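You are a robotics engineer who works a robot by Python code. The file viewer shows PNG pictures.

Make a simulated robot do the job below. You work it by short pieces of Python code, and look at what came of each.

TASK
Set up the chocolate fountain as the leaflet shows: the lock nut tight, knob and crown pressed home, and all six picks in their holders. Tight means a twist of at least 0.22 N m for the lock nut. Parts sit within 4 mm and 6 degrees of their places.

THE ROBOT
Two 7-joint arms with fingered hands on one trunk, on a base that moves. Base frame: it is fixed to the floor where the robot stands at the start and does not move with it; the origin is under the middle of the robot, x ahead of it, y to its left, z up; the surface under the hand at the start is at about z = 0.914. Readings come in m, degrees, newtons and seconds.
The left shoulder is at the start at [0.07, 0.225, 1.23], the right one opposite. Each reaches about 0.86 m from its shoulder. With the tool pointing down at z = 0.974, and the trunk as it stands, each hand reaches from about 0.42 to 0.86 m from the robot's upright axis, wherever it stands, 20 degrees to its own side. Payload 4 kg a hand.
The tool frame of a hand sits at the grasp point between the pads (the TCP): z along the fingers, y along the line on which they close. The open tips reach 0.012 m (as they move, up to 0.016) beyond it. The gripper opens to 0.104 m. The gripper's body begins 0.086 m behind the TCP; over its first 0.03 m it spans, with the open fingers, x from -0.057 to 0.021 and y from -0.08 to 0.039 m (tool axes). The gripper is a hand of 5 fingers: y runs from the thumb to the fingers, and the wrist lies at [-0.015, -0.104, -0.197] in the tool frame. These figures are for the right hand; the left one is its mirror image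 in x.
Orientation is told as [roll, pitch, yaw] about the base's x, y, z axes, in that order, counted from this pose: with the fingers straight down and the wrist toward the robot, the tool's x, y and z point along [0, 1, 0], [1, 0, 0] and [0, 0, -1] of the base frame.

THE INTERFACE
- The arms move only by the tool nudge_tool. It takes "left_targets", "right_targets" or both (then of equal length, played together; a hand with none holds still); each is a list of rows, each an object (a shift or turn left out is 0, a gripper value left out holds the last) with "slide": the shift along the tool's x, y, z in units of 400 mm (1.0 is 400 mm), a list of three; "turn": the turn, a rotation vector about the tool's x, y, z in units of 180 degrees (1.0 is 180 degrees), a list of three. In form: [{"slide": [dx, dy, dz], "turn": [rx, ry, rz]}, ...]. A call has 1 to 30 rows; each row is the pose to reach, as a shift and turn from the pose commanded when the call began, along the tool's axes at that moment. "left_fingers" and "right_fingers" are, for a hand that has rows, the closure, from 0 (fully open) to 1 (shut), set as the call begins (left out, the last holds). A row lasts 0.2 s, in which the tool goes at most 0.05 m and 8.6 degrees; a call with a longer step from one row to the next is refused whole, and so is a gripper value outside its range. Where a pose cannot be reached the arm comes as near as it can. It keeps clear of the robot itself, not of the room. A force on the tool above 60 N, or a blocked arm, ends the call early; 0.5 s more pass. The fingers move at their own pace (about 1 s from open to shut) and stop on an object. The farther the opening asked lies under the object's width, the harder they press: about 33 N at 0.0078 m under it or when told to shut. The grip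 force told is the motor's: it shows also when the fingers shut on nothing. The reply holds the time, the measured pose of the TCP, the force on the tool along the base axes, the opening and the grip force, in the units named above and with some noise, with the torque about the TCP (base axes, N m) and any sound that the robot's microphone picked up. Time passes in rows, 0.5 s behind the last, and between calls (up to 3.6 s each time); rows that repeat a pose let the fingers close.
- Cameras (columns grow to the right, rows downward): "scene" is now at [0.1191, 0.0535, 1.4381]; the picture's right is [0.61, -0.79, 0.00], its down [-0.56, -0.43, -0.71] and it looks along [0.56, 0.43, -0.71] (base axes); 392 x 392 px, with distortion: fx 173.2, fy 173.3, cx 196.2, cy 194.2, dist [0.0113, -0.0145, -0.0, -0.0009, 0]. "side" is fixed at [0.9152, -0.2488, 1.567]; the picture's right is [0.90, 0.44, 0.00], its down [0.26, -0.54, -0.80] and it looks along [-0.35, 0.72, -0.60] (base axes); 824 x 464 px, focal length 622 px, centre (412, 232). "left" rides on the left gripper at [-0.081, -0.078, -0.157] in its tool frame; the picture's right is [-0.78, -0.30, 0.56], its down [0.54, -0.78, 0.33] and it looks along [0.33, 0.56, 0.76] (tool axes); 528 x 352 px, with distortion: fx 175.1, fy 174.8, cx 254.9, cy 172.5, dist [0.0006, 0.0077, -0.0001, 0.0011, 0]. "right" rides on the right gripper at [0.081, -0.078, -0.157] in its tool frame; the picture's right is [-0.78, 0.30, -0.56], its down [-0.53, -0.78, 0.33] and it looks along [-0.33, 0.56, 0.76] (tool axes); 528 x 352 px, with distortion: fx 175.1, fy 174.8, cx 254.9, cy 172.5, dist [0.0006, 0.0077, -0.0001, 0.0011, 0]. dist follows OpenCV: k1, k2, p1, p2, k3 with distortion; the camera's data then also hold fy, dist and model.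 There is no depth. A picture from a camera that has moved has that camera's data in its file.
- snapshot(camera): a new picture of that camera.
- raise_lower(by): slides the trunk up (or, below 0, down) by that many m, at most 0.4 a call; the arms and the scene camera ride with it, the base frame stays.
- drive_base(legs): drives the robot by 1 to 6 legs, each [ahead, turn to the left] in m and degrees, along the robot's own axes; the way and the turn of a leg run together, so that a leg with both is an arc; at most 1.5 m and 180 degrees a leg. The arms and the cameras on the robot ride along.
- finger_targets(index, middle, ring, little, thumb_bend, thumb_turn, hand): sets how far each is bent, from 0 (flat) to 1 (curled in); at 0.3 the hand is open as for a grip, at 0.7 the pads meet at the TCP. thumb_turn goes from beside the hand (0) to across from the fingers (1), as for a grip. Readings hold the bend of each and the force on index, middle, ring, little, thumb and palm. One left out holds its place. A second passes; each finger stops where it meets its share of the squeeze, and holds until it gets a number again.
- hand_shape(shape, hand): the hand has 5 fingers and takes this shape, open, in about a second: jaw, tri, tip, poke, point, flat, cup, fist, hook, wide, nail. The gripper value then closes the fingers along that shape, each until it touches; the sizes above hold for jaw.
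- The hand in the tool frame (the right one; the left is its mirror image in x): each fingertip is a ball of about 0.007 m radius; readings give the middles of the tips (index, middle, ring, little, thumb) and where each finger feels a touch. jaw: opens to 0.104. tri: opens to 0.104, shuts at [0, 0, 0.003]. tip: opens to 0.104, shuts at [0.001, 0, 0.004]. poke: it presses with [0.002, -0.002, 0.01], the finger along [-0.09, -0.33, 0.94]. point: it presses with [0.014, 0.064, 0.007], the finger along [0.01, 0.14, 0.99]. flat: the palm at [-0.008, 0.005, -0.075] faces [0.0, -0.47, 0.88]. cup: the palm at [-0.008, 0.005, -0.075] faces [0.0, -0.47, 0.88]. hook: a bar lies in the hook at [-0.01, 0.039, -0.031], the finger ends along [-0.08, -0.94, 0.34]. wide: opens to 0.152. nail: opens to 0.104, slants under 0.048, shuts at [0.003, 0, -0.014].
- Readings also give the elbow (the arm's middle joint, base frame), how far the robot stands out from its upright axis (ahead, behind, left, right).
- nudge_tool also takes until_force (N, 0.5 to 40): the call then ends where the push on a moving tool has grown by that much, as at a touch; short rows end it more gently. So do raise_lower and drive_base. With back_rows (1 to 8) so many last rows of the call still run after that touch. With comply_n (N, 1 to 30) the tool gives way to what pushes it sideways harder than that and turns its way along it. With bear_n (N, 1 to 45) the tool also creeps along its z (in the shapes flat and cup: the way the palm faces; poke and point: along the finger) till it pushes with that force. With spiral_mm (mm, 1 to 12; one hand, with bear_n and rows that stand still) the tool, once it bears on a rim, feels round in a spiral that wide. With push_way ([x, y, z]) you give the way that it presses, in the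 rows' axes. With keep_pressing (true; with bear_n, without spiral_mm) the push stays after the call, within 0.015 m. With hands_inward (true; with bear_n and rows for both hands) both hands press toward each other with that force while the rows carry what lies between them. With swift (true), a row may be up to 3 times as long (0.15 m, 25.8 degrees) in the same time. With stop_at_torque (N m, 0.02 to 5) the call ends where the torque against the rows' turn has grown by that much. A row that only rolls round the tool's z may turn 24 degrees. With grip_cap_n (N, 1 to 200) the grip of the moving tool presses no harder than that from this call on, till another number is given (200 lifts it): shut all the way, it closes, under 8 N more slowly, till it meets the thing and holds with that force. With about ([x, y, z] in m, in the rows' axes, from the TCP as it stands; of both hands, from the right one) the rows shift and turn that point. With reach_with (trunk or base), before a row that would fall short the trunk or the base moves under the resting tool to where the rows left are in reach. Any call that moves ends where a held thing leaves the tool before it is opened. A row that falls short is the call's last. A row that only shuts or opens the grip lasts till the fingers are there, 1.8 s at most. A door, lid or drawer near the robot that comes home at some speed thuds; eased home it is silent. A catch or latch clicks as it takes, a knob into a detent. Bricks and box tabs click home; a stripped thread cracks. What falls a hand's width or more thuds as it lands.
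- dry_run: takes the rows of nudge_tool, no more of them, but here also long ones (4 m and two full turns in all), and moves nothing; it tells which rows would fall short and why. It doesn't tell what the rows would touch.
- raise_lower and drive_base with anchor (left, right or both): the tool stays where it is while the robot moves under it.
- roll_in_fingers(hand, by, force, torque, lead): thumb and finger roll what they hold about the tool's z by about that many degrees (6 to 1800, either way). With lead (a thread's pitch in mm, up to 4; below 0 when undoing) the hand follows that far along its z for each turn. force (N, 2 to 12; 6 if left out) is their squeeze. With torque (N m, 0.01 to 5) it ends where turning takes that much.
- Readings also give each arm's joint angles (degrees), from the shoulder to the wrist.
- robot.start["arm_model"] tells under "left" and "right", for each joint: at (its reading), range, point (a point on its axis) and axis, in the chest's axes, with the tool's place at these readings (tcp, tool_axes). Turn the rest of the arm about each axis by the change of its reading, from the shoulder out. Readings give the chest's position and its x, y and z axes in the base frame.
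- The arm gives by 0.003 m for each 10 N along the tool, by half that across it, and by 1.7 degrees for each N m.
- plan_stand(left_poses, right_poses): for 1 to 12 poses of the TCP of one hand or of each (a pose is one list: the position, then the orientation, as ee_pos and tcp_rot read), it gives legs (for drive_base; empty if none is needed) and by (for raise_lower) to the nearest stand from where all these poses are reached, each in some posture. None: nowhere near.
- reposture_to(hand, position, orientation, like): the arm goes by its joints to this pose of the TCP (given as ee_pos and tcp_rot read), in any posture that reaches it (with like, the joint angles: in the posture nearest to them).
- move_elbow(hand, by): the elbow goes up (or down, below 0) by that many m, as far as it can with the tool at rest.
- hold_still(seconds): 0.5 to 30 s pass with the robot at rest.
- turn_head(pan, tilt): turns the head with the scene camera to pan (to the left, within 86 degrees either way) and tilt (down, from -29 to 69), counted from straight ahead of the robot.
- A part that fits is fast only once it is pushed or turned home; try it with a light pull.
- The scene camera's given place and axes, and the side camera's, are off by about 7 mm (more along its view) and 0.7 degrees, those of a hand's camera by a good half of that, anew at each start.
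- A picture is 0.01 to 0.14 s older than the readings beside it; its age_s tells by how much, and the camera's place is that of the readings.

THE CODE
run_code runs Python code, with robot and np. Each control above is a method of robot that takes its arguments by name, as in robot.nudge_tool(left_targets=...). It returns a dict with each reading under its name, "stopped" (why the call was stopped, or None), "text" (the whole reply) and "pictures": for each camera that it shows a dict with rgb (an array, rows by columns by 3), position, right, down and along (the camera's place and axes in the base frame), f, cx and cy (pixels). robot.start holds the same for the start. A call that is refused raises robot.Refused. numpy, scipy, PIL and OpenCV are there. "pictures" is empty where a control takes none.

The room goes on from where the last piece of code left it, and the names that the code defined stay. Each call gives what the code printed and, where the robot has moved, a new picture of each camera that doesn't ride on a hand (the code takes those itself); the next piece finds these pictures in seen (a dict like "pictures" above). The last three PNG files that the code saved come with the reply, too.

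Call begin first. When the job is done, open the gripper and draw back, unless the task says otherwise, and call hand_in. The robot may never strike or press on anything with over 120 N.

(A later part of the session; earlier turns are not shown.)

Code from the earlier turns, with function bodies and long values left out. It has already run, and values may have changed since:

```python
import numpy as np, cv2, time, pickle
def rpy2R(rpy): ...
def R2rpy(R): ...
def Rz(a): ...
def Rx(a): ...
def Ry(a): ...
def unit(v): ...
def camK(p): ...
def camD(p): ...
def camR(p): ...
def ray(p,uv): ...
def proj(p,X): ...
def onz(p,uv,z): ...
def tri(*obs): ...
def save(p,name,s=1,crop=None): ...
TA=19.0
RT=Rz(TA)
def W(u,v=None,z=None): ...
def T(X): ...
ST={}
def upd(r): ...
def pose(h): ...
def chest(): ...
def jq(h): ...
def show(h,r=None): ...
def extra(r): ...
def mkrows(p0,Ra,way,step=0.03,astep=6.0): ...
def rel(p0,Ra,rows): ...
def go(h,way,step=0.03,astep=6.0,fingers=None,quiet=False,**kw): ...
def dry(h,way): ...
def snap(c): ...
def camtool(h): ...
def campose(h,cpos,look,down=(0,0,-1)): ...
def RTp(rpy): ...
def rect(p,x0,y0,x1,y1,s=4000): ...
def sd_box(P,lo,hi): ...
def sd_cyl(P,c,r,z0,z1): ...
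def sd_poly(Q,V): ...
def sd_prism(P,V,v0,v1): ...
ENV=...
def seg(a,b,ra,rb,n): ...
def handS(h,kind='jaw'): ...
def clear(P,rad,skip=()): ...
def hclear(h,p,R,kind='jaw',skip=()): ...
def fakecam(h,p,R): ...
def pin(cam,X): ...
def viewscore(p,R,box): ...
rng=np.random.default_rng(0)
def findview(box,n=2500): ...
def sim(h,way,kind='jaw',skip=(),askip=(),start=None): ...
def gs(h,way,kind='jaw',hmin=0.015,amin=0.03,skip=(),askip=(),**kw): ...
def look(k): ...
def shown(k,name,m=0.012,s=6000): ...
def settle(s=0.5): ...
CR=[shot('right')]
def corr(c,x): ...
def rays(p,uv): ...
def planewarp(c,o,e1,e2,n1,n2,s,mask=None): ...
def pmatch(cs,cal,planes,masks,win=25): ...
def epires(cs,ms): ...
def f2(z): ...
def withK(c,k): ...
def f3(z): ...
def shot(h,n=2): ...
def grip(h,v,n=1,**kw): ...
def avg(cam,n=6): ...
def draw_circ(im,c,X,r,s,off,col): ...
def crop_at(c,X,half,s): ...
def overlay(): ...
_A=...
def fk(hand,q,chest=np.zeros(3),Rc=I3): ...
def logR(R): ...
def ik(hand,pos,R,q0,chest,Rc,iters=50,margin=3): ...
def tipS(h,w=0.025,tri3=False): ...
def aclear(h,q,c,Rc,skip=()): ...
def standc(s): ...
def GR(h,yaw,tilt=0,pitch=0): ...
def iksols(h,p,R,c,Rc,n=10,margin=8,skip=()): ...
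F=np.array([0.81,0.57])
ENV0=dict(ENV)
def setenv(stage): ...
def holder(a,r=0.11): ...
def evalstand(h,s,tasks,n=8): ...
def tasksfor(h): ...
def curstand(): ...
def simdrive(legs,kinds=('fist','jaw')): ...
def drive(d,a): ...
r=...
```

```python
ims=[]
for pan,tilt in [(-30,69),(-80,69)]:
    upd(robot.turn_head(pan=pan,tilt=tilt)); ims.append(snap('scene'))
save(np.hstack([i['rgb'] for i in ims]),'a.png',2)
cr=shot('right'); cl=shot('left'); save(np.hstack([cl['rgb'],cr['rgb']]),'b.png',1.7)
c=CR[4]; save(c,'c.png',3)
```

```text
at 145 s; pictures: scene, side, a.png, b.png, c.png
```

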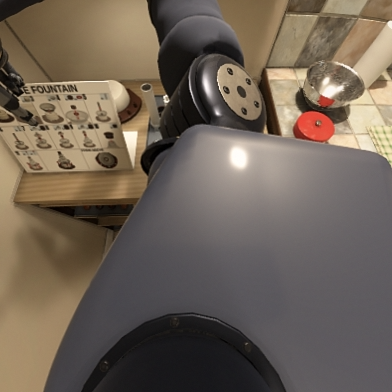

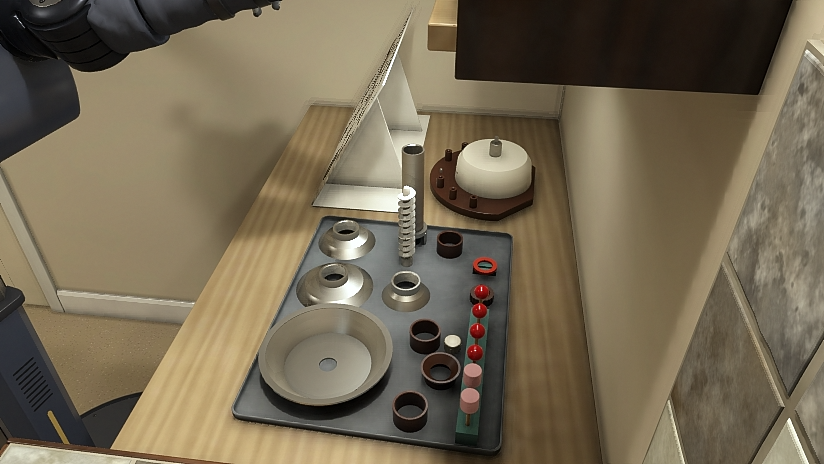

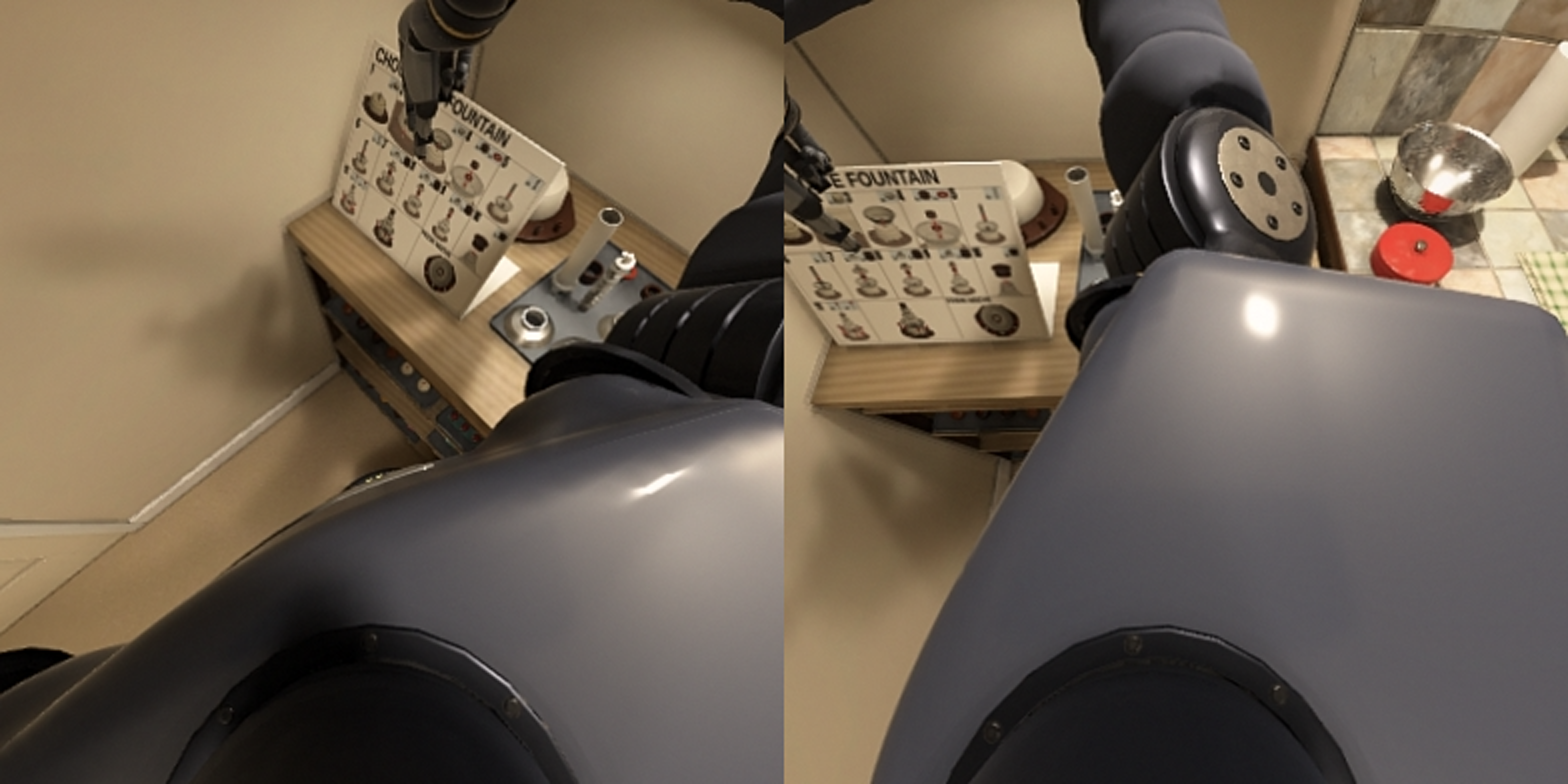

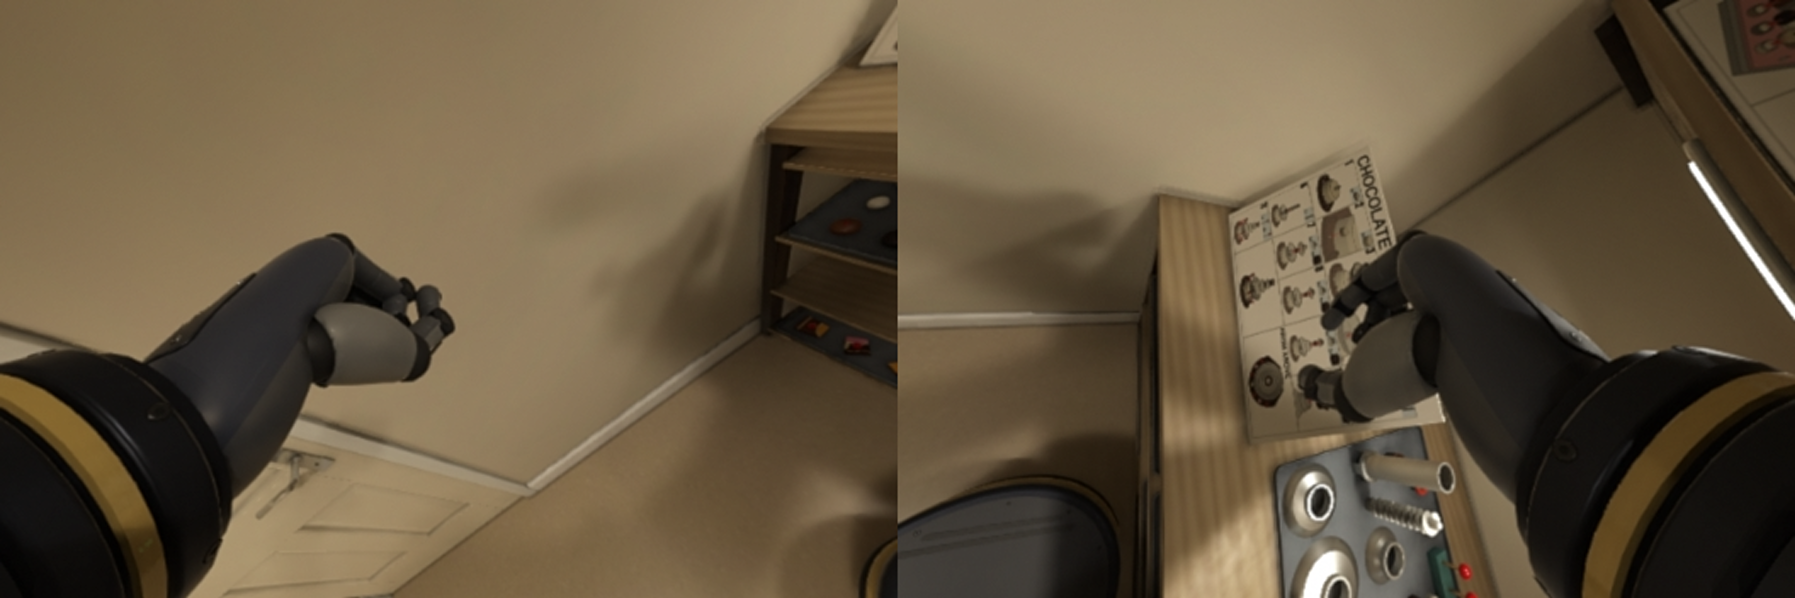

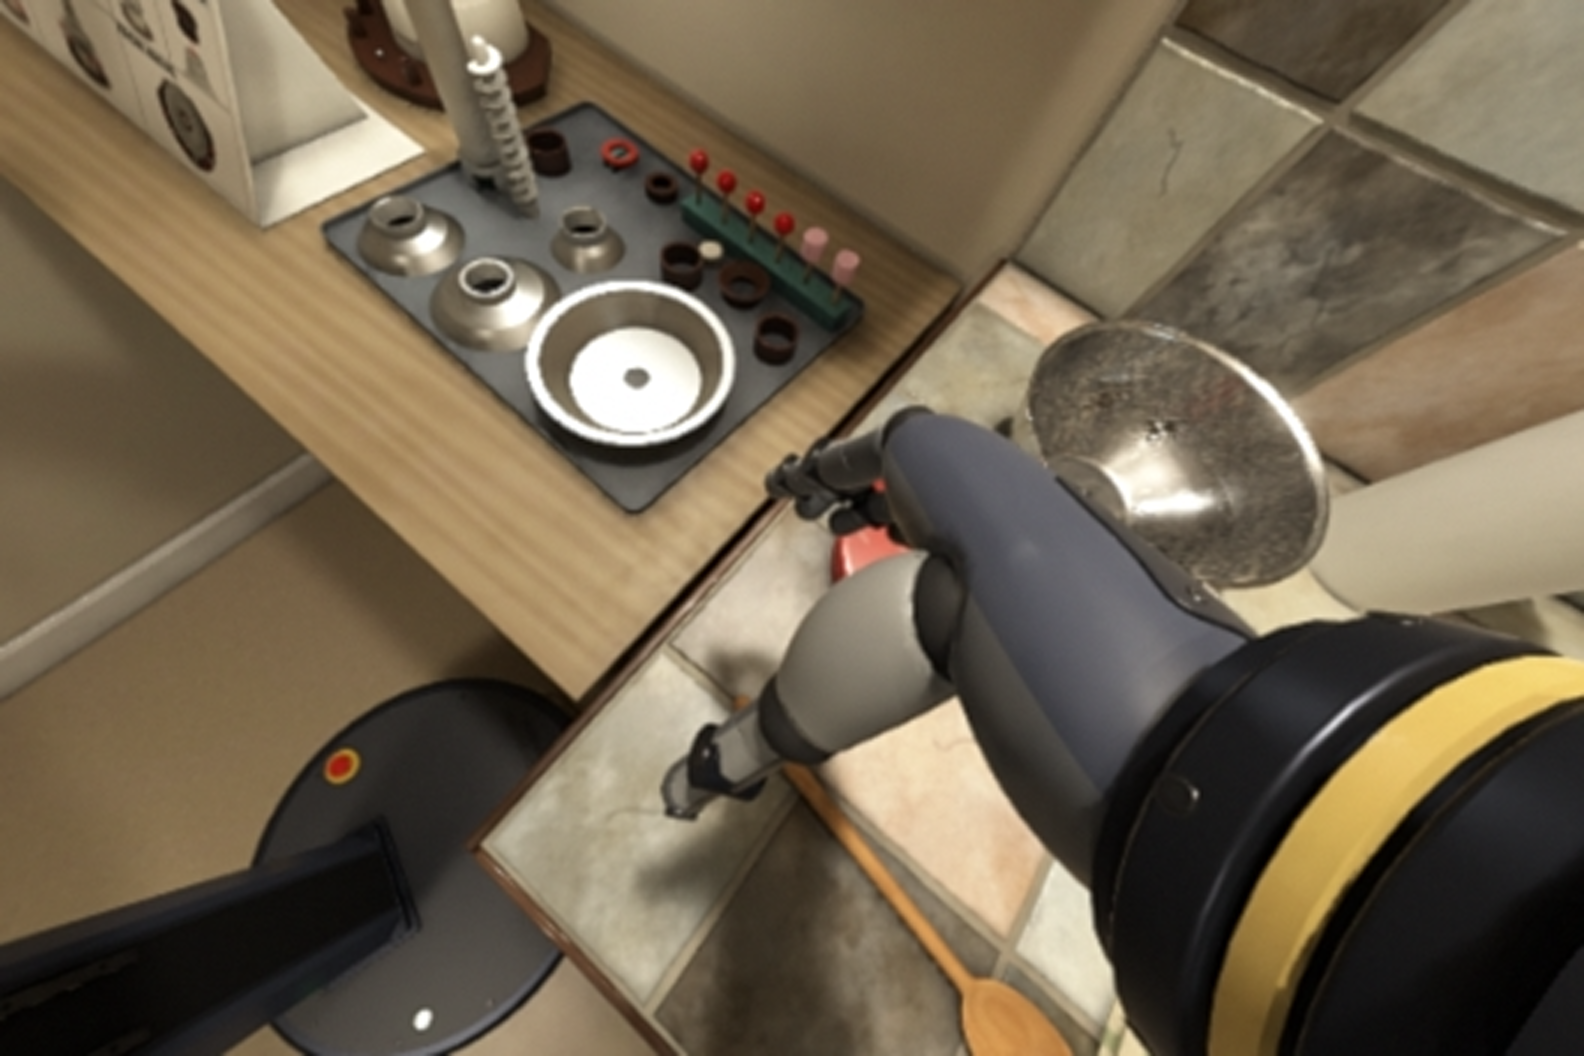

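```python
r=drive(-0.05,0)
if not r['stopped']: r=drive(0,90-curstand()[2])
if not r['stopped']: r=drive(0.10,0)
if not r['stopped']: r=drive(0,-55-curstand()[2])
upd(robot.turn_head(pan=70,tilt=45)); print(ST['stands out'])
```

```text
[ 0.0345  0.1194 77.      1.3106] None stops so far: 2
[ 0.0338  0.1231 90.1     1.3101] None stops so far: 2
[ 0.0307  0.2236 89.9     1.3093] None stops so far: 2
[  0.034    0.2267 -55.7      1.31  ] None stops so far: 2
[0.486, 0.27, 0.612, 0.579]
at 159 s; pictures: scene, side
```

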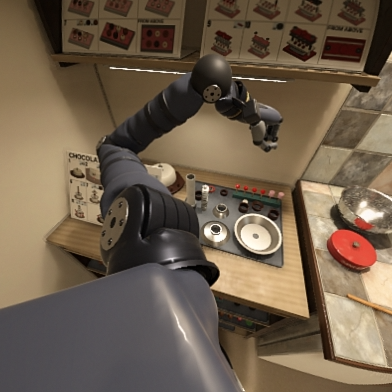

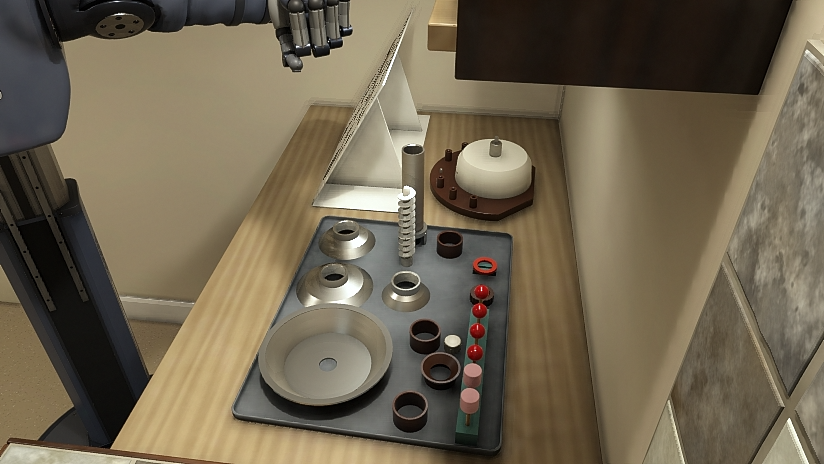

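```python
c,Rc=chest(); print(jq('left')); show('left')
setenv(2)
for nm,p,R in [('knob',np.r_[holder(0),0.897],GR('left',90,0,15)),('nut',np.r_[F,0.96],GR('left',70,0)),('slv',np.r_[F,1.17],GR('left',115,40)),('tube',np.r_[F,1.27],GR('left',100,80)),
   ('tray',[0.78,0.11,0.89],GR('left',60,0)),('tray0',[0.78,0.11,0.89],GR('left',0,0)),('trayT',[0.74,0.0,0.895],GR('left',80,40)),('tier',[0.54,0.2,0.91],GR('left',60,40))]:
    so=iksols('left',W(p),R,c,Rc,40)
    print(nm)
    seenq=[]
    for cl,q in so:
        if any(np.abs(q-x).max()<35 for x in seenq): continue
        seenq.append(q); print('   ',cl,q,T(fk('left',q,c,Rc)[2][3]).round(2))
```

```text
[-44.3  72.3  83.8 136.1  82.5 -80.3  28.7]
[left t=159.2] T[0.5792 0.1346 1.2701] rpyT[  0.1 -14.9 -55.8] F[-0.1 -0.4 -0.7] M[0.   0.   0.03] w=0.0 g=0.1 ff=[0.1, 0.1, 0.1, 0.0, 0.1, 0.0] q=[-44.3, 72.3, 83.8, 136.1, 82.5, -80.3, 28.7] elb[0.492 0.518 1.254] stop=None
   >> stops so far: 2
knob
    (0.0099, 'leaflet', 15) [ 114.   64.  128.   77. -156.  -20.   53.] [0.58 0.36 1.35]
    (0.0095, 'leaflet', 15) [ -58.  114.  -53.   77.    7.   19. -114.] [0.57 0.38 1.36]
    (0.0095, 'leaflet', 15) [ 121.   66.  127.   77.    9.   19. -116.] [0.58 0.38 1.36]
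    (0.0076, 'leaflet', 15) [143.  71. 119.  77. -31.  21. -86.] [0.56 0.42 1.38]
    (0.0075, 'leaflet', 15) [-36. 109. -62.  77. 148. -21.  95.] [0.56 0.42 1.38]
    (0.0042, 'leaflet', 15) [ -9. 106. -76.  77. -57.  28. -70.] [0.54 0.46 1.38]
    (-0.0008, 'leaflet', 15) [ 26. 105. -98.  77. -75.  36. -63.] [0.51 0.5  1.37]
    (-0.0012, 'leaflet', 13) [  79.   48.  125.   77.   82.   42. -157.] [0.59 0.27 1.26]
    (-0.0188, 'leaflet', 14) [  86.  115. -127.   77. -103.   59.  -62.] [0.44 0.57 1.31]
    (-0.021, 'leaflet', 13) [ 54.  38. 114.  77. -72. -64.  25.] [0.55 0.25 1.16]
    (-0.0279, 'leaflet', 14) [  99.  119. -129.   77.   70.  -66.  116.] [0.42 0.58 1.27]
    (-0.0468, 'leaflet', 14) [ -55.   49.   54.   77. -132.   83.  -75.] [0.38 0.57 1.18]
    (-0.047, 'leaflet', 14) [-54.  49.  54.  77.  48. -84. 105.] [0.38 0.57 1.18]
    (-0.0522, 'leaflet', 14) [ 140.  137. -120.   77.   33.  -92.   95.] [0.38 0.54 1.13]
    (-0.0613, 'leaflet', 13) [ 18.  30.  93.  77. -36. -90.  45.] [0.46 0.33 1.05]
    (-0.0654, 'leaflet', 13) [   8.   30.   87.   77.  155.   95. -127.] [0.43 0.36 1.04]
nut
    (0.0754, 'leaflet', 14) [  96.   50.  124.   67. -137.  -23.   37.] [0.59 0.28 1.32]
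    (0.0713, 'leaflet', 14) [-11. 105. -59.  67.  93. -42. 111.] [0.54 0.46 1.38]
    (0.0691, 'leaflet', 13) [  84.   45.  117.   67.   70.   32. -156.] [0.59 0.25 1.28]
    (0.0649, 'shelf', 8) [-58. 119. -48.  67. -35.  21. -90.] [0.58 0.35 1.38]
    (0.0649, 'shelf', 8) [-58. 119. -48.  67. 145. -21.  90.] [0.58 0.35 1.38]
    (0.0622, 'leaflet', 13) [ 74.  42. 112.  67. -96. -39.  21.] [0.58 0.24 1.24]
    (0.0554, 'leaflet', 13) [  47.  101.  -95.   67. -106.   55.  -71.] [0.51 0.5  1.34]
    (0.0539, 'leaflet', 13) [ 52. 102. -98.  67.  73. -56. 109.] [0.51 0.51 1.34]
    (0.0417, 'leaflet', 12) [  83.  104. -117.   67. -116.   63.  -75.] [0.49 0.53 1.31]
    (0.0393, 'leaflet', 12) [  87.  104. -119.   67.   63.  -64.  105.] [0.49 0.53 1.3 ]
    (0.007, 'leaflet', 12) [ 122.  112. -132.   67. -135.   76.  -84.] [0.47 0.54 1.24]
    (0.006, 'tube', 10) [ 39.  36.  89.  67. -57. -68.  29.] [0.52 0.28 1.11]
    (0.0025, 'leaflet', 12) [ -54.   66.   48.   67. -138.   77.  -86.] [0.46 0.54 1.23]
    (-0.0049, 'leaflet', 12) [-49.  64.  48.  67.  38. -79.  92.] [0.46 0.54 1.21]
    (-0.0225, 'leaflet', 11) [  16.   39.   74.   67.  148.   82. -137.] [0.48 0.36 1.08]
    (-0.0384, 'leaflet', 11) [ 152.  125. -128.   67.   19.  -86.   79.] [0.45 0.51 1.15]
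    (-0.0497, 'leaflet', 11) [  4.  42.  67.  67. -18. -86.  53.] [0.47 0.4  1.08]
slv
    (0.0374, 'shelf', 17) [  94.  113.  -92.   89.   37. -103.  153.] [0.45 0.56 1.3 ]
    (0.0374, 'shelf', 17) [  74.   29.   82.   89.   90.   55. -107.] [0.56 0.17 1.24]
    (0.0374, 'shelf', 17) [ 27.  41.  64.  89. 130.  95. -93.] [0.51 0.33 1.1 ]
    (0.0374, 'shelf', 17) [  78.  114.  -84.   89. -136.   99.  -22.] [0.45 0.56 1.34]
    (0.0373, 'shelf', 17) [ 50.  34.  71.  89. -70. -77.  77.] [0.54 0.24 1.15]
    (0.0373, 'shelf', 17) [  91.   28.   90.   89. -107.  -40.   76.] [0.56 0.16 1.32]
    (0.0362, 'shelf', 16) [ 58. 115. -75.  89.  53. -93. 164.] [0.46 0.55 1.38]
    (0.022, 'shelf', 14) [119.  31. 103.  89.  12.  21. -65.] [0.55 0.2  1.44]
    (0.0217, 'shelf', 15) [  1. 129. -61.  89. -96.  61.  -4.] [0.48 0.44 1.5 ]
    (0.0182, 'shelf', 14) [130.  33. 108.  89. 156. -22. 143.] [0.54 0.23 1.48]
    (0.016, 'shelf', 15) [153.  41. 116.  89. -71.  38.  -8.] [0.51 0.33 1.52]
    (0.0025, 'leaflet', 8) [  12.   47.   61.   89.  -36. -104.   97.] [0.5  0.39 1.1 ]
tube
    (0.104, 'shelf', 17) [ 77.  23.  90. 110. -20. -34.  24.] [0.54 0.14 1.24]
    (0.104, 'shelf', 17) [  56.  129.  -84.  110.   18.  -79. -161.] [0.39 0.57 1.42]
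    (0.104, 'shelf', 17) [  34.  132.  -78.  110. -156.   74.   33.] [0.41 0.53 1.48]
    (0.1005, 'shelf', 16) [   8.  137.  -73.  110.   30.  -64. -127.] [0.44 0.45 1.54]
    (0.1001, 'shelf', 13) [100.  25.  97. 110.   2. -30. -20.] [0.55 0.14 1.36]
    (0.0993, 'leaflet', 14) [109. 130. -99. 110.  -0. -84. 164.] [0.37 0.6  1.24]
    (0.0991, 'shelf', 15) [  -1.  138.  -73.  110. -148.   61.   59.] [0.46 0.42 1.54]
    (0.0901, 'shelf', 14) [136.  31. 105. 110.  29. -40. -78.] [0.52 0.24 1.5 ]
    (0.0899, 'shelf', 14) [ 131.   30.  104.  110. -153.   38.  109.] [0.53 0.22 1.49]
    (0.0839, 'leaflet', 14) [  50.   25.   82.  110.  148.   46. -119.] [0.52 0.2  1.13]
    (0.0797, 'leaflet', 13) [ 47.  26.  81. 110. -32. -47.  64.] [0.51 0.21 1.12]
    (0.0731, 'leaflet', 13) [-46.  46.  75. 110. -10. -83. 146.] [0.38 0.56 1.16]
    (0.0314, 'leaflet', 12) [ 14.  32.  74. 110. 150.  64. -83.] [0.46 0.34 1.05]
tray
    (0.1442, 'cstuff', 17) [  45.    1.   50.   61.  113.   83. -106.] [0.41 0.1  1.09]
    (0.1442, 'cstuff', 17) [ 44.   2.  48.  61. -66. -84.  74.] [0.42 0.11 1.08]
    (0.1442, 'cstuff', 17) [ 78.  -3. 115.  61.  46.  47. -99.] [0.44 0.03 1.23]
    (0.1442, 'cstuff', 17) [ 89.   5. 139.  61.   9.  41. -81.] [0.48 0.05 1.29]
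    (0.1442, 'cstuff', 17) [  82.   -1.  123.   61. -145.  -44.   86.] [0.45 0.03 1.25]
    (0.1285, 'shelf', 5) [  88.   46. -136.   61.   84.  -73.  138.] [0.58 0.22 1.29]
    (0.1271, 'shelf', 7) [  89.   46. -138.   61.  -95.   72.  -42.] [0.58 0.22 1.29]
    (0.1097, 'auger', 8) [  33.   24.    6.   61.  -21. -102.   93.] [0.47 0.22 1.07]
    (0.0793, 'auger', 8) [  47.   49.  -55.   61. -144.   98.  -57.] [0.56 0.28 1.16]
tray0
    (0.1204, 'auger', 17) [ 89.   1. 131.  85. 135.  23. 110.] [0.46 0.03 1.29]
    (0.1204, 'auger', 17) [ 49. -10.  77.  85. 141.  55. 162.] [0.37 0.06 1.1 ]
    (0.1204, 'auger', 17) [ 43.  -8.  69.  85. -36. -59. -11.] [0.37 0.09 1.07]
    (0.1203, 'auger', 17) [ 92.   4. 137.  85. -40. -19. -81.] [0.48 0.04 1.31]
    (0.1041, 'auger', 14) [  94.   64. -139.   85. -135.   46.  -69.] [0.59 0.33 1.31]
    (0.0927, 'auger', 13) [  77.   69. -115.   85.   41.  -52.  102.] [0.58 0.36 1.27]
    (0.0693, 'auger', 12) [ 13.  26.  17.  85.  -2. -75.  38.] [0.43 0.31 1.03]
    (0.0662, 'leaflet', 5) [  53.   70.  -82.   85. -143.   57.  -86.] [0.57 0.38 1.23]
    (0.0339, 'leaflet', 5) [ 17.  59. -27.  85.  25. -68.  75.] [0.53 0.39 1.15]
trayT
    (0.0297, 'cstuff', 17) [ 36. -12.  35.  64. 101.  75. -47.] [0.33 0.09 1.06]
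    (0.0296, 'cstuff', 17) [ 30.  11.  -7.  64. 140.  97. -34.] [0.41 0.18 1.04]
    (0.0296, 'cstuff', 17) [  84.   28. -139.   64. -109.   80.   20.] [0.54 0.13 1.26]
    (0.0296, 'cstuff', 17) [  56.   37.  -80.   64. -152.  101.    3.] [0.54 0.21 1.16]
    (0.0296, 'cstuff', 17) [ 37. -13.  38.  64. -82. -73. 133.] [0.33 0.09 1.06]
    (0.0296, 'cstuff', 17) [ 84. -15. 139.  64. -16.  39.  -4.] [ 0.38 -0.01  1.26]
    (0.0296, 'cstuff', 17) [  84.   28. -139.   64.   71.  -80. -160.] [0.54 0.13 1.26]
    (0.0295, 'cstuff', 17) [  38.   28.  -41.   64.   -5. -104.  164.] [0.49 0.21 1.08]
tier
    (0.1263, 'table', 14) [-28. -15.  14. 131. -50. -70. 114.] [0.12 0.36 1.02]
    (0.1261, 'table', 14) [-29. -14.  14. 131. 130.  70. -66.] [0.12 0.36 1.02]
    (0.116, 'leaflet', 7) [ -27.   38.  -17.  131.  -28. -107.  157.] [0.37 0.49 1.07]
    (0.1152, 'table', 8) [-29.  32. -13. 131. 148. 103. -29.] [0.33 0.49 1.05]
at 159 s; pictures: none, as the robot has not moved
```

```python
ENV.clear(); ENV.update(ENV0)
def simjoint(h,q1,S,q0=None,n=40):
    c,Rc=chest(); q0=jq(h) if q0 is None else q0; hc=ac=(9,); tr=[]
    for t in np.linspace(0,1,n):
        q=q0+(np.array(q1)-q0)*t; p,R,pts,_=fk(h,q,c,Rc); hc=min(hc,hclear(h,p,R,S)); ac=min(ac,aclear(h,q,c,Rc)); tr.append(np.r_[T(p),T(pts[3])])
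    return hc,ac,np.array(tr)[::6].round(2)
for p,R in [((0.66,0.12,1.15),GR('left',30,10)),((0.62,0.10,1.15),GR('left',0,0)),((0.70,0.15,1.15),GR('left',60,20))]:
  for q0 in([90,10,120,95,0,30,-80],[90,10,120,95,-100,-30,60],[70,10,100,95,100,-30,0]):
    q,e=ik('left',W(p),R,q0,c,Rc); s=simjoint('left',q,'fist'); print(p,q.round(),round(e,4),s[0],s[1],s[2][:,:3].min(0),s[2][:,:3].max(0))
```

```text
(0.66, 0.12, 1.15) [ 144.  -12.  144.  123.  -10.    7. -100.] 0.0 (-0.0466, 'leaflet', 30) (0.0368, 'leaflet', 5) [0.58 0.14 1.  ] [0.66 0.68 1.54]
(0.66, 0.12, 1.15) [ 137.  -20.  135.  123. -120.  -12.   14.] 0.0001 (-0.0565, 'leaflet', 18) (0.0398, 'leaflet', 5) [0.58 0.14 0.97] [0.68 0.7  1.48]
(0.66, 0.12, 1.15) [ 53. -18.  42. 123. -65. -97.  10.] 0.0 (0.0359, 'shelf', 12) (0.0369, 'tray', 5) [0.58 0.14 1.1 ] [0.75 0.34 1.29]
(0.62, 0.1, 1.15) [147. -17. 144. 129. -82.  -9. -57.] 0.0001 (-0.0502, 'leaflet', 18) (0.0377, 'leaflet', 5) [0.57 0.14 0.96] [0.66 0.7  1.5 ]
(0.62, 0.1, 1.15) [147. -17. 144. 129. -81.  -9. -57.] 0.0002 (-0.0502, 'leaflet', 18) (0.0377, 'leaflet', 5) [0.57 0.14 0.96] [0.66 0.7  1.5 ]
(0.62, 0.1, 1.15) [147. -17. 144. 129.  99.   9. 123.] 0.0001 (-0.017, 'leaflet', 18) (0.0378, 'leaflet', 5) [0.44 0.14 1.05] [0.61 0.63 1.57]
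(0.7, 0.15, 1.15) [133. -15. 135. 116.   7.  17. -85.] 0.0 (-0.0386, 'leaflet', 32) (0.0397, 'leaflet', 5) [0.58 0.14 1.04] [0.71 0.65 1.53]
(0.7, 0.15, 1.15) [ 129.  -19.  129.  116. -152.  -18.   76.] 0.0001 (-0.0549, 'leaflet', 21) (0.0409, 'leaflet', 17) [0.57 0.14 0.97] [0.69 0.71 1.48]
(0.7, 0.15, 1.15) [141.  -7. 144. 116. -36.  20. -47.] 0.0 (-0.0537, 'leaflet', 33) (0.0364, 'leaflet', 5) [0.57 0.14 0.98] [0.69 0.71 1.55]
at 159 s; pictures: none, as the robot has not moved
```

```python
def nullpath(h,p,R,q,c,Rc,sign,n=200,stepd=3):
    out=[q.copy()]; prev=None; rg=_A[h]['rg']
    for i in range(n):
        pp,Rt,pts,axs=fk(h,q,c,Rc); J=np.vstack([np.cross(axs,pp-pts).T,0.3*axs.T]); v=np.linalg.svd(J)[2][-1]
        if prev is None:
            de=fk(h,q+v,c,Rc)[2][3]-pts[3]; sw=np.cross(unit(pts[5]-pts[1]),pts[3]-pts[1]); v=v*np.sign(de@sw)*sign
        elif v@prev<0: v=-v
        prev=v; q2,e=ik(h,p,R,q+v*stepd,c,Rc,margin=0)
        if e>1e-3 or (q2<rg[:,0]+4).any() or (q2>rg[:,1]-4).any(): break
        q=q2; out.append(q.copy())
    return np.array(out)
for p,R in [((0.68,-0.20,1.2),GR('left',-40,0,-25)),((0.70,-0.15,1.22),GR('left',-10,30,-20)),((0.72,-0.1,1.2),GR('left',10,50,-10)),((0.72,-0.1,1.2),GR('left',30,60,0))]:
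    s=sim('left',(W(p),R),'fist'); print(s)
    for sg in(1,-1):
        P=nullpath('left',W(p),R,s[3],c,Rc,sg); print('  ',sg,len(P),P[-1].round(),min(aclear('left',q,c,Rc) for q in P),T(fk('left',P[-1],c,Rc)[2][3]).round(2))
```

```text
((0.0955, 'shelf', 12), (0.0989, 'shelf', 5), np.float64(0.0002), array([-63., 136.,  55.,  93.,  42., -53.,  89.]))
   1 8 [-55. 142.  41.  93.  45. -47.  98.] (0.1094, 'shelf', 8) [0.55 0.21 1.45]
   -1 1 [-63. 136.  55.  93.  42. -53.  89.] (0.1094, 'shelf', 8) [0.57 0.23 1.41]
((0.0906, 'shelf', 10), (0.0988, 'shelf', 5), np.float64(0.0001), array([-63., 128.,  59., 101.,  40., -67., 126.]))
   1 16 [-44. 142.  29. 101.  48. -53. 143.] (0.1027, 'shelf', 5) [0.53 0.24 1.49]
   -1 1 [-63. 128.  59. 101.  40. -67. 126.] (0.1027, 'shelf', 5) [0.58 0.27 1.4 ]
((0.0978, 'shelf', 12), (0.0983, 'shelf', 5), np.float64(0.0), array([-63., 119.,  54., 109.,  31., -68., 155.]))
   1 12 [-47. 128.  31. 109.  35. -61. 167.] (0.0983, 'shelf', 5) [0.56 0.3  1.44]
   -1 1 [-63. 119.  54. 109.  31. -68. 155.] (0.0983, 'shelf', 5) [0.58 0.32 1.38]
((0.1019, 'shelf', 12), (0.0982, 'shelf', 5), np.float64(0.0203), array([-63., 121.,  54., 109.,  32., -75., 169.]))
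   1 1 [-63. 121.  54. 109.  32. -75. 169.] (0.0983, 'shelf', 5) [0.58 0.31 1.38]
   -1 1 [-63. 121.  54. 109.  32. -75. 169.] (0.0983, 'shelf', 5) [0.58 0.31 1.38]
at 159 s; pictures: none, as the robot has not moved
```

```python
h7=r'''
def selfclear(h,q,c,Rc,S):
    p,R,pts,_=fk(h,q,c,Rc)
    A=np.vstack([seg(pts[3],pts[5],0.06,0.045,6),np.c_[S[:,:3]@R.T+p,S[:,3]]]); P=(A[:,:3]-c)@Rc
    d=np.minimum(sd_box(P,[-0.13,-0.19,-1.3],[0.15,0.19,0.1]),np.linalg.norm(P-[0.02,0,0.23],axis=1)-0.14)-A[:,3]
    o='right' if h=='left' else 'left'; p2,R2,pt2,_=fk(o,jq(o),c,Rc)
    B=np.vstack([seg(pt2[1],pt2[3],0.07,0.06,4),seg(pt2[3],pt2[5],0.06,0.05,5),seg(pt2[5],p2,0.09,0.07,4)])
    return min(d.min(),(np.linalg.norm(A[:,None,:3]-B[None,:,:3],axis=2)-A[:,3:4]-B[:,3]).min())
def rrt(h,qg,S,mh=0.06,ma=0.05,tmax=25):
    c,Rc=chest(); qs=jq(h); rg=_A[h]['rg']; wt=np.array([1,1,0.8,0.8,0.4,0.5,0.3])
    def ok(q):
        p,R,_,_=fk(h,q,c,Rc)
        return hclear(h,p,R,S)[0]>mh and aclear(h,q,c,Rc)[0]>ma and selfclear(h,q,c,Rc,S)>0.03
    def free(a,b):
        n=int(np.abs((b-a)*wt).max()/3)+1
        return all(ok(a+(b-a)*t) for t in rng.permutation(np.linspace(0,1,n+1)[1:]))
    assert ok(qs),'start'; assert ok(qg),'goal'
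    if free(qs,qg): return [qs,qg]
    Ts=[[(qs,-1)],[(qg,-1)]]; t0=time.time(); k=0; lo=np.maximum(np.minimum(qs,qg)-45,rg[:,0]+6); hi=np.minimum(np.maximum(qs,qg)+45,rg[:,1]-6)
    def near(Tr,q): return int(np.argmin([np.linalg.norm((x-q)*wt) for x,_ in Tr]))
    def back(Tr,i):
        o=[]
        while i>=0: o.append(Tr[i][0]); i=Tr[i][1]
        return o
    while time.time()-t0<tmax:
        k^=1; A,B=Ts[k],Ts[1-k]; q=rng.uniform(lo,hi); i=near(A,q); d=q-A[i][0]; q=A[i][0]+d*min(1,40/np.linalg.norm(d*wt))
        if not free(A[i][0],q): continue
        A.append((q,i)); j=near(B,q)
        if free(q,B[j][0]):
            path=back(A,len(A)-1)[::-1]+back(B,j)
            if k==1: path=path[::-1]
            for it in range(60):
                if len(path)<3: break
                a,b=sorted(rng.choice(len(path)-1,2,replace=False)); pa=path[a]+(path[a+1]-path[a])*rng.random(); pb=path[b]+(path[b+1]-path[b])*rng.random()
                if free(pa,pb): path=path[:a+1]+[pa,pb]+path[b+1:]
            out=[path[0]]; i=0
            while i<len(path)-1:
                j=len(path)-1
                while j>i+1 and not free(path[i],path[j]): j-=1
                out.append(path[j]); i=j
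            return out
def runjoint(h,path,stepd=25):
    wt=np.array([1,1,0.8,0.8,0.5,0.6,0.4])
    for a,b in zip(path[:-1],path[1:]):
        n=int(np.abs((b-a)*wt).max()/stepd)+1
        for i in range(1,n+1):
            q=a+(b-a)*i/n; p,R,_,_=fk(h,q,*chest())
            r=upd(robot.reposture_to(hand=h,position=p.tolist(),orientation=R2rpy(R).tolist(),like=q.tolist()))
            err=np.abs(jq(h)-q).max()
            if r['stopped'] or err>20:
                show(h); print('wanted',q.round()); raise RuntimeError('joint path off')
    show(h)
'''
open('h7.py','w').write(h7); exec(h7)
qg,e=ik('left',W(0.74,0.22,1.17),GR('left',70,20),[100,15,120,95,0,30,-80],c,Rc,margin=10); print(qg.round(),e)
path=rrt('left',qg,handS('left','fist'))
for a,b in zip(path[:-1],path[1:]): print(b.round(),simjoint('left',b,'fist',a))
```

```text
[133.  -7. 127. 111.   4.  22. -84.] 1.6087197297052092e-06
Traceback (most recent call last):
  File "code36", line 57, in <module>
    path=rrt('left',qg,handS('left','fist'))
AssertionError: goal
at 159 s; pictures: none, as the robot has not moved
```

```python
S=handS('left','fist')
print(hclear('left',*fk('left',qg,c,Rc)[:2],S),aclear('left',qg,c,Rc),selfclear('left',qg,c,Rc,S))
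for p,R in [((0.78,0.20,1.10),GR('left',60,20)),((0.78,0.15,1.10),GR('left',50,20))]:
    qg,e=ik('left',W(p),R,[95,10,125,85,0,35,-70],c,Rc,margin=10); print(qg.round(),e,hclear('left',*fk('left',qg,c,Rc)[:2],S),aclear('left',qg,c,Rc),selfclear('left',qg,c,Rc,S))
path=rrt('left',qg,S)
for a,b in zip(path[:-1],path[1:]): print(b.round(),simjoint('left',b,'fist',a))
```

```text
(0.0181, 'shelf', 5) (0.0773, 'shelf', 17) 0.1456442574739283
[125.   2. 132. 105.  -2.  10. -82.] 0.00010524671673908985 (0.0786, 'shelf', 8) (0.0923, 'shelf', 16) 0.16062098198997488
[126.   0. 136. 104.  -5.   7. -85.] 1.6791441248839798e-06 (0.0804, 'shelf', 8) (0.0973, 'shelf', 16) 0.15785259501664603
[ 42.  75.  82. 125.  68. -24. -36.] ((0.0963, 'shelf', 30), (0.0695, 'leaflet', 5), array([[0.58, 0.14, 1.27, 0.49, 0.52, 1.25],
       [0.6 , 0.12, 1.37, 0.5 , 0.51, 1.24],
       [0.59, 0.14, 1.48, 0.51, 0.49, 1.24],
       [0.57, 0.19, 1.59, 0.52, 0.48, 1.24],
       [0.52, 0.26, 1.67, 0.53, 0.46, 1.24],
       [0.46, 0.37, 1.73, 0.54, 0.45, 1.25],
       [0.39, 0.48, 1.74, 0.55, 0.44, 1.26]]))
[ 61.  25.  88. 121.   9.   3. -76.] ((0.0656, 'shelf', 5), (0.0553, 'leaflet', 5), array([[0.36, 0.54, 1.73, 0.55, 0.44, 1.26],
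       [0.4 , 0.6 , 1.69, 0.56, 0.4 , 1.24],
       [0.44, 0.65, 1.63, 0.57, 0.37, 1.21],
       [0.48, 0.69, 1.57, 0.57, 0.33, 1.19],
       [0.52, 0.7 , 1.51, 0.56, 0.28, 1.18],
       [0.55, 0.7 , 1.44, 0.56, 0.24, 1.17],
       [0.58, 0.68, 1.39, 0.54, 0.19, 1.17]]))
[ 78.   3. 100. 100.  -9.   0. -55.] ((0.0656, 'leaflet', 1), (0.0743, 'leaflet', 17), array([[0.59, 0.67, 1.36, 0.53, 0.17, 1.17],
       [0.64, 0.65, 1.32, 0.53, 0.15, 1.18],
       [0.68, 0.63, 1.28, 0.52, 0.13, 1.19],
       [0.73, 0.6 , 1.24, 0.51, 0.11, 1.2 ],
       [0.76, 0.56, 1.21, 0.5 , 0.09, 1.21],
       [0.8 , 0.51, 1.18, 0.49, 0.07, 1.22],
       [0.83, 0.45, 1.15, 0.48, 0.06, 1.23]]))
[ 97.   2. 116. 100.  -3.  -3. -66.] ((0.0644, 'tube', 31), (0.1012, 'tube', 17), array([[0.84, 0.42, 1.14, 0.47, 0.05, 1.24],
       [0.84, 0.41, 1.13, 0.47, 0.04, 1.25],
       [0.84, 0.39, 1.12, 0.47, 0.04, 1.27],
       [0.84, 0.38, 1.11, 0.47, 0.04, 1.29],
       [0.84, 0.36, 1.1 , 0.47, 0.04, 1.3 ],
       [0.84, 0.34, 1.09, 0.47, 0.04, 1.32],
       [0.84, 0.32, 1.08, 0.47, 0.04, 1.33]]))
[126.   0. 136. 104.  -5.   7. -85.] ((0.0704, 'tube', 31), (0.0973, 'shelf', 16), array([[0.84, 0.31, 1.08, 0.47, 0.04, 1.34],
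       [0.83, 0.29, 1.08, 0.46, 0.04, 1.37],
       [0.83, 0.27, 1.08, 0.46, 0.04, 1.39],
       [0.82, 0.24, 1.08, 0.45, 0.05, 1.41],
       [0.81, 0.22, 1.08, 0.45, 0.05, 1.44],
       [0.8 , 0.19, 1.09, 0.44, 0.06, 1.46],
       [0.79, 0.16, 1.09, 0.43, 0.07, 1.48]]))
at 159 s; pictures: none, as the robot has not moved
```

```python
def clr(h,q,S):
    c,Rc=chest(); p,R,pts,_=fk(h,q,c,Rc); return T(p).round(2),R2rpy(RT.T@R).round(),hclear(h,p,R,S)[:2],aclear(h,q,c,Rc)[:2],round(selfclear(h,q,c,Rc,S),3)
for q in([90,-10,120,70,0,30,-60],[80,-10,100,70,0,20,-40],[85,-10,110,65,30,20,-40],[85,-12,110,65,60,20,-90],[85,-12,110,65,60,-20,-90]): print(q,clr('left',q,S))
print(clr('left',jq('left'),S))
qg=np.array([85,-10,110,65,30,20,-40.]); best=None
for k in range(4):
    try: pth=rrt('left',qg,S,0.09,0.08,12)
    except AssertionError as e: print(e); break
    if pth is None: continue
    Ln=sum(np.linalg.norm(b-a) for a,b in zip(pth[:-1],pth[1:])); print(Ln,len(pth))
    if best is None or Ln<best[0]: best=(Ln,pth)
if best:
    path=best[1]
    for a,b in zip(path[:-1],path[1:]): s=simjoint('left',b,'fist',a); print(b.round(),s[0],s[1],s[2][::2].tolist())
```

```text
[90, -10, 120, 70, 0, 30, -60] (array([0.85, 0.07, 1.03]), array([-22., -20.,  56.]), (0.0649, 'tray'), (0.145, 'cstuff'), np.float64(0.188))
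[80, -10, 100, 70, 0, 20, -40] (array([0.92, 0.08, 1.11]), array([-46., -29.,  62.]), (0.0449, 'back'), (0.1754, 'cstuff'), np.float64(0.183))
[85, -10, 110, 65, 30, 20, -40] (array([0.9 , 0.  , 1.06]), array([-57.,   8.,  70.]), (0.0657, 'back'), (0.144, 'cstuff'), np.float64(0.186))
[85, -12, 110, 65, 60, 20, -90] (array([ 0.86, -0.05,  1.02]), array([-42.,   3.,  52.]), (0.0472, 'tray'), (0.1333, 'cstuff'), np.float64(0.185))
[85, -12, 110, 65, 60, -20, -90] (array([ 0.9 , -0.12,  1.15]), array([-73., -17.,  39.]), (0.057, 'back'), (0.1333, 'cstuff'), np.float64(0.185))
(array([0.58, 0.14, 1.27]), array([  0., -15., -56.]), (0.1166, 'shelf'), (0.1049, 'leaflet'), np.float64(0.145))
goal
at 159 s; pictures: none, as the robot has not moved
```

```python
for q in([95,-12,115,95,0,40,-60],[90,-15,110,90,0,40,-60],[85,-15,100,90,10,45,-60],[95,-15,115,90,20,35,-70]): print(q,clr('left',q,S))
qg=np.array([90,-15,110,90,0,40,-60.]); best=None
for k in range(4):
    try: pth=rrt('left',qg,S,0.09,0.08,12)
    except AssertionError as e: print(e); break
    if pth is None: continue
    Ln=sum(np.linalg.norm(b-a) for a,b in zip(pth[:-1],pth[1:])); print(Ln,len(pth))
    if best is None or Ln<best[0]: best=(Ln,pth)
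if best:
    path=best[1]
    for a,b in zip(path[:-1],path[1:]): s=simjoint('left',b,'fist',a); print(b.round(),s[0],s[1],s[2][::2].tolist())
```

```text
[95, -12, 115, 95, 0, 40, -60] (array([0.76, 0.27, 1.1 ]), array([-18., -31.,  84.]), (0.0578, 'tube'), (0.1563, 'shelf'), np.float64(0.186))
[90, -15, 110, 90, 0, 40, -60] (array([0.79, 0.23, 1.11]), array([-20., -35.,  78.]), (0.0976, 'auger'), (0.1634, 'shelf'), np.float64(0.183))
[85, -15, 100, 90, 10, 45, -60] (array([0.79, 0.26, 1.15]), array([-31., -36.,  91.]), (0.1065, 'tube'), (0.1424, 'shelf'), np.float64(0.182))
[95, -15, 115, 90, 20, 35, -70] (array([0.78, 0.18, 1.06]), array([-22., -15.,  77.]), (0.0909, 'auger'), (0.1551, 'shelf'), np.float64(0.183))
at 159 s; pictures: none, as the robot has not moved
```

```python
print(simdrive([[0,-115]]))
s=curstand(); s[2]-=115; c2,Rc2=standc(s); q0=jq('left'); qg=np.array([90,-15,110,90,0,40,-60.])
for t in np.linspace(0,1,7):
    q=q0+(qg-q0)*t; p,R,pts,_=fk('left',q,c2,Rc2); print(T(p).round(2),T(pts[3]).round(2),hclear('left',p,R,S)[:2],aclear('left',q,c2,Rc2)[:2],round(selfclear('left',q,*chest(),S),3))
for a in range(0,116,15):
    s2=s.copy(); s2[2]+=a; c3,Rc3=standc(s2); p,R,pts,_=fk('left',qg,c3,Rc3); print(a,T(p).round(2),hclear('left',p,R,S)[:2],aclear('left',qg,c3,Rc3)[:2])
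```

```text
(array([   0.034 ,    0.2267, -170.7   ,    1.31  ]), {'leftH': (0.1227, 'shelf', 12), 'leftA': (0.0751, 'leaflet', 5), 'rightH': (0.3454, 'counter', 21), 'rightA': (0.1652, 'lwall', 5)})
[-0.28 -0.23  1.27] [ 0.11 -0.31  1.25] (0.5861, 'counter') (0.2997, 'counter') 0.145
[-0.23 -0.37  1.45] [ 0.11 -0.28  1.16] (0.5415, 'counter') (0.2217, 'counter') 0.213
[-0.05 -0.49  1.5 ] [ 0.04 -0.24  1.08] (0.4398, 'counter') (0.2065, 'counter') 0.215
[ 0.1  -0.57  1.37] [-0.08 -0.2   1.05] (0.3217, 'counter') (0.2791, 'counter') 0.152
[ 0.09 -0.58  1.17] [-0.2  -0.14  1.09] (0.2497, 'counter') (0.3056, 'counter') 0.135
[-0.08 -0.54  1.06] [-0.3  -0.07  1.18] (0.3122, 'counter') (0.4088, 'counter') 0.169
[-0.28 -0.46  1.11] [-0.33  0.01  1.3 ] (0.5171, 'counter') (0.4088, 'counter') 0.183
0 [-0.28 -0.46  1.11] (0.5171, 'counter') (0.4088, 'counter')
15 [-0.09 -0.52  1.11] (0.3598, 'counter') (0.3798, 'counter')
30 [ 0.11 -0.52  1.11] (0.2299, 'counter') (0.3632, 'counter')
45 [ 0.3  -0.48  1.11] (0.1622, 'cstuff') (0.2725, 'counter')
60 [ 0.47 -0.39  1.11] (0.0666, 'cstuff') (0.2056, 'cstuff')
75 [ 0.62 -0.25  1.11] (0.0646, 'cstuff') (0.1284, 'cstuff')
90 [ 0.72 -0.08  1.11] (0.0868, 'cstuff') (0.1252, 'cstuff')
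105 [0.78 0.1  1.11] (0.1446, 'tray') (0.1583, 'cstuff')
at 159 s; pictures: none, as the robot has not moved
```

```python
r=drive(0,-115)
if not r['stopped']:
    runjoint('left',[jq('left'),qg]); print(clr('left',jq('left'),S),curstand())
    print(simdrive([[0,115]]))
```

```text
[   0.0353    0.2257 -167.6       1.3105] None stops so far: 2
[left t=165.8] T[-0.1991 -0.3807  1.4469] rpyT[  -1.2  -62.  -152.6] F[0.  0.6 0.2] M[ 0.01 -0.04 -0.01] w=0.0 g=0.1 ff=[0.0, 0.1, 0.1, 0.1, 0.0, 0.0] q=[-46.6, 56.1, 101.3, 128.8, 71.0, -46.9, 20.0] elb[ 0.195 -0.263  1.197] stop=None
   >> stops so far: 2
wanted [-22.  58.  88. 128.  69. -60.  14.]
Traceback (most recent call last):
  File "code41", line 4, in <module>
    runjoint('left',[jq('left'),qg]); print(clr('left',jq('left'),S),curstand())
    ~~~~~~~~^^^^^^^^^^^^^^^^^^^^^^^^
RuntimeError: joint path off
at 166 s; pictures: scene, side
```

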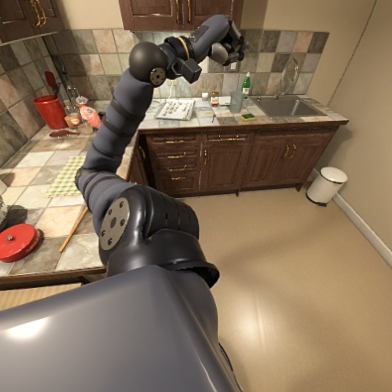

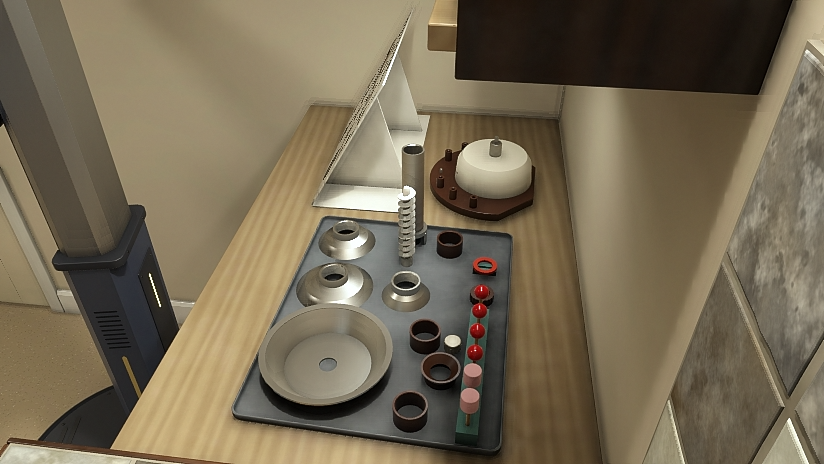

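```python
p,R,_,_=fk('left',qg,*chest())
try:
    r=upd(robot.reposture_to(hand='left',position=p.tolist(),orientation=R2rpy(R).tolist(),like=qg.tolist())); show('left')
    settle(2); show('left')
except robot.Refused as e: print('refused',e)
```

```text
[left t=172.2] T[-0.2419 -0.48    1.1128] rpyT[-20.2 -35.7 -34.4] F[-0.1  0.1 -0.6] M[ 0.01 -0.04  0.  ] w=0.0 g=0.0 ff=[0.0, 0.1, 0.1, 0.1, 0.0, 0.1] q=[110.5, -0.9, 139.4, 90.1, -49.1, 51.4, -26.7] elb[-0.292 -0.085  1.412] stop=None
   >> stops so far: 2
[left t=174.2] T[-0.2414 -0.4804  1.1125] rpyT[-20.2 -35.7 -34.4] F[-0.5  0.5  0. ] M[ 0.03  0.01 -0.01] w=0.0 g=0.0 ff=[0.1, 0.0, 0.1, 0.0, 0.0, 0.1] q=[110.5, -0.9, 139.4, 90.1, -49.1, 51.4, -26.7] elb[-0.292 -0.085  1.412] stop=None
   >> stops so far: 2
at 174 s; pictures: scene, side
```

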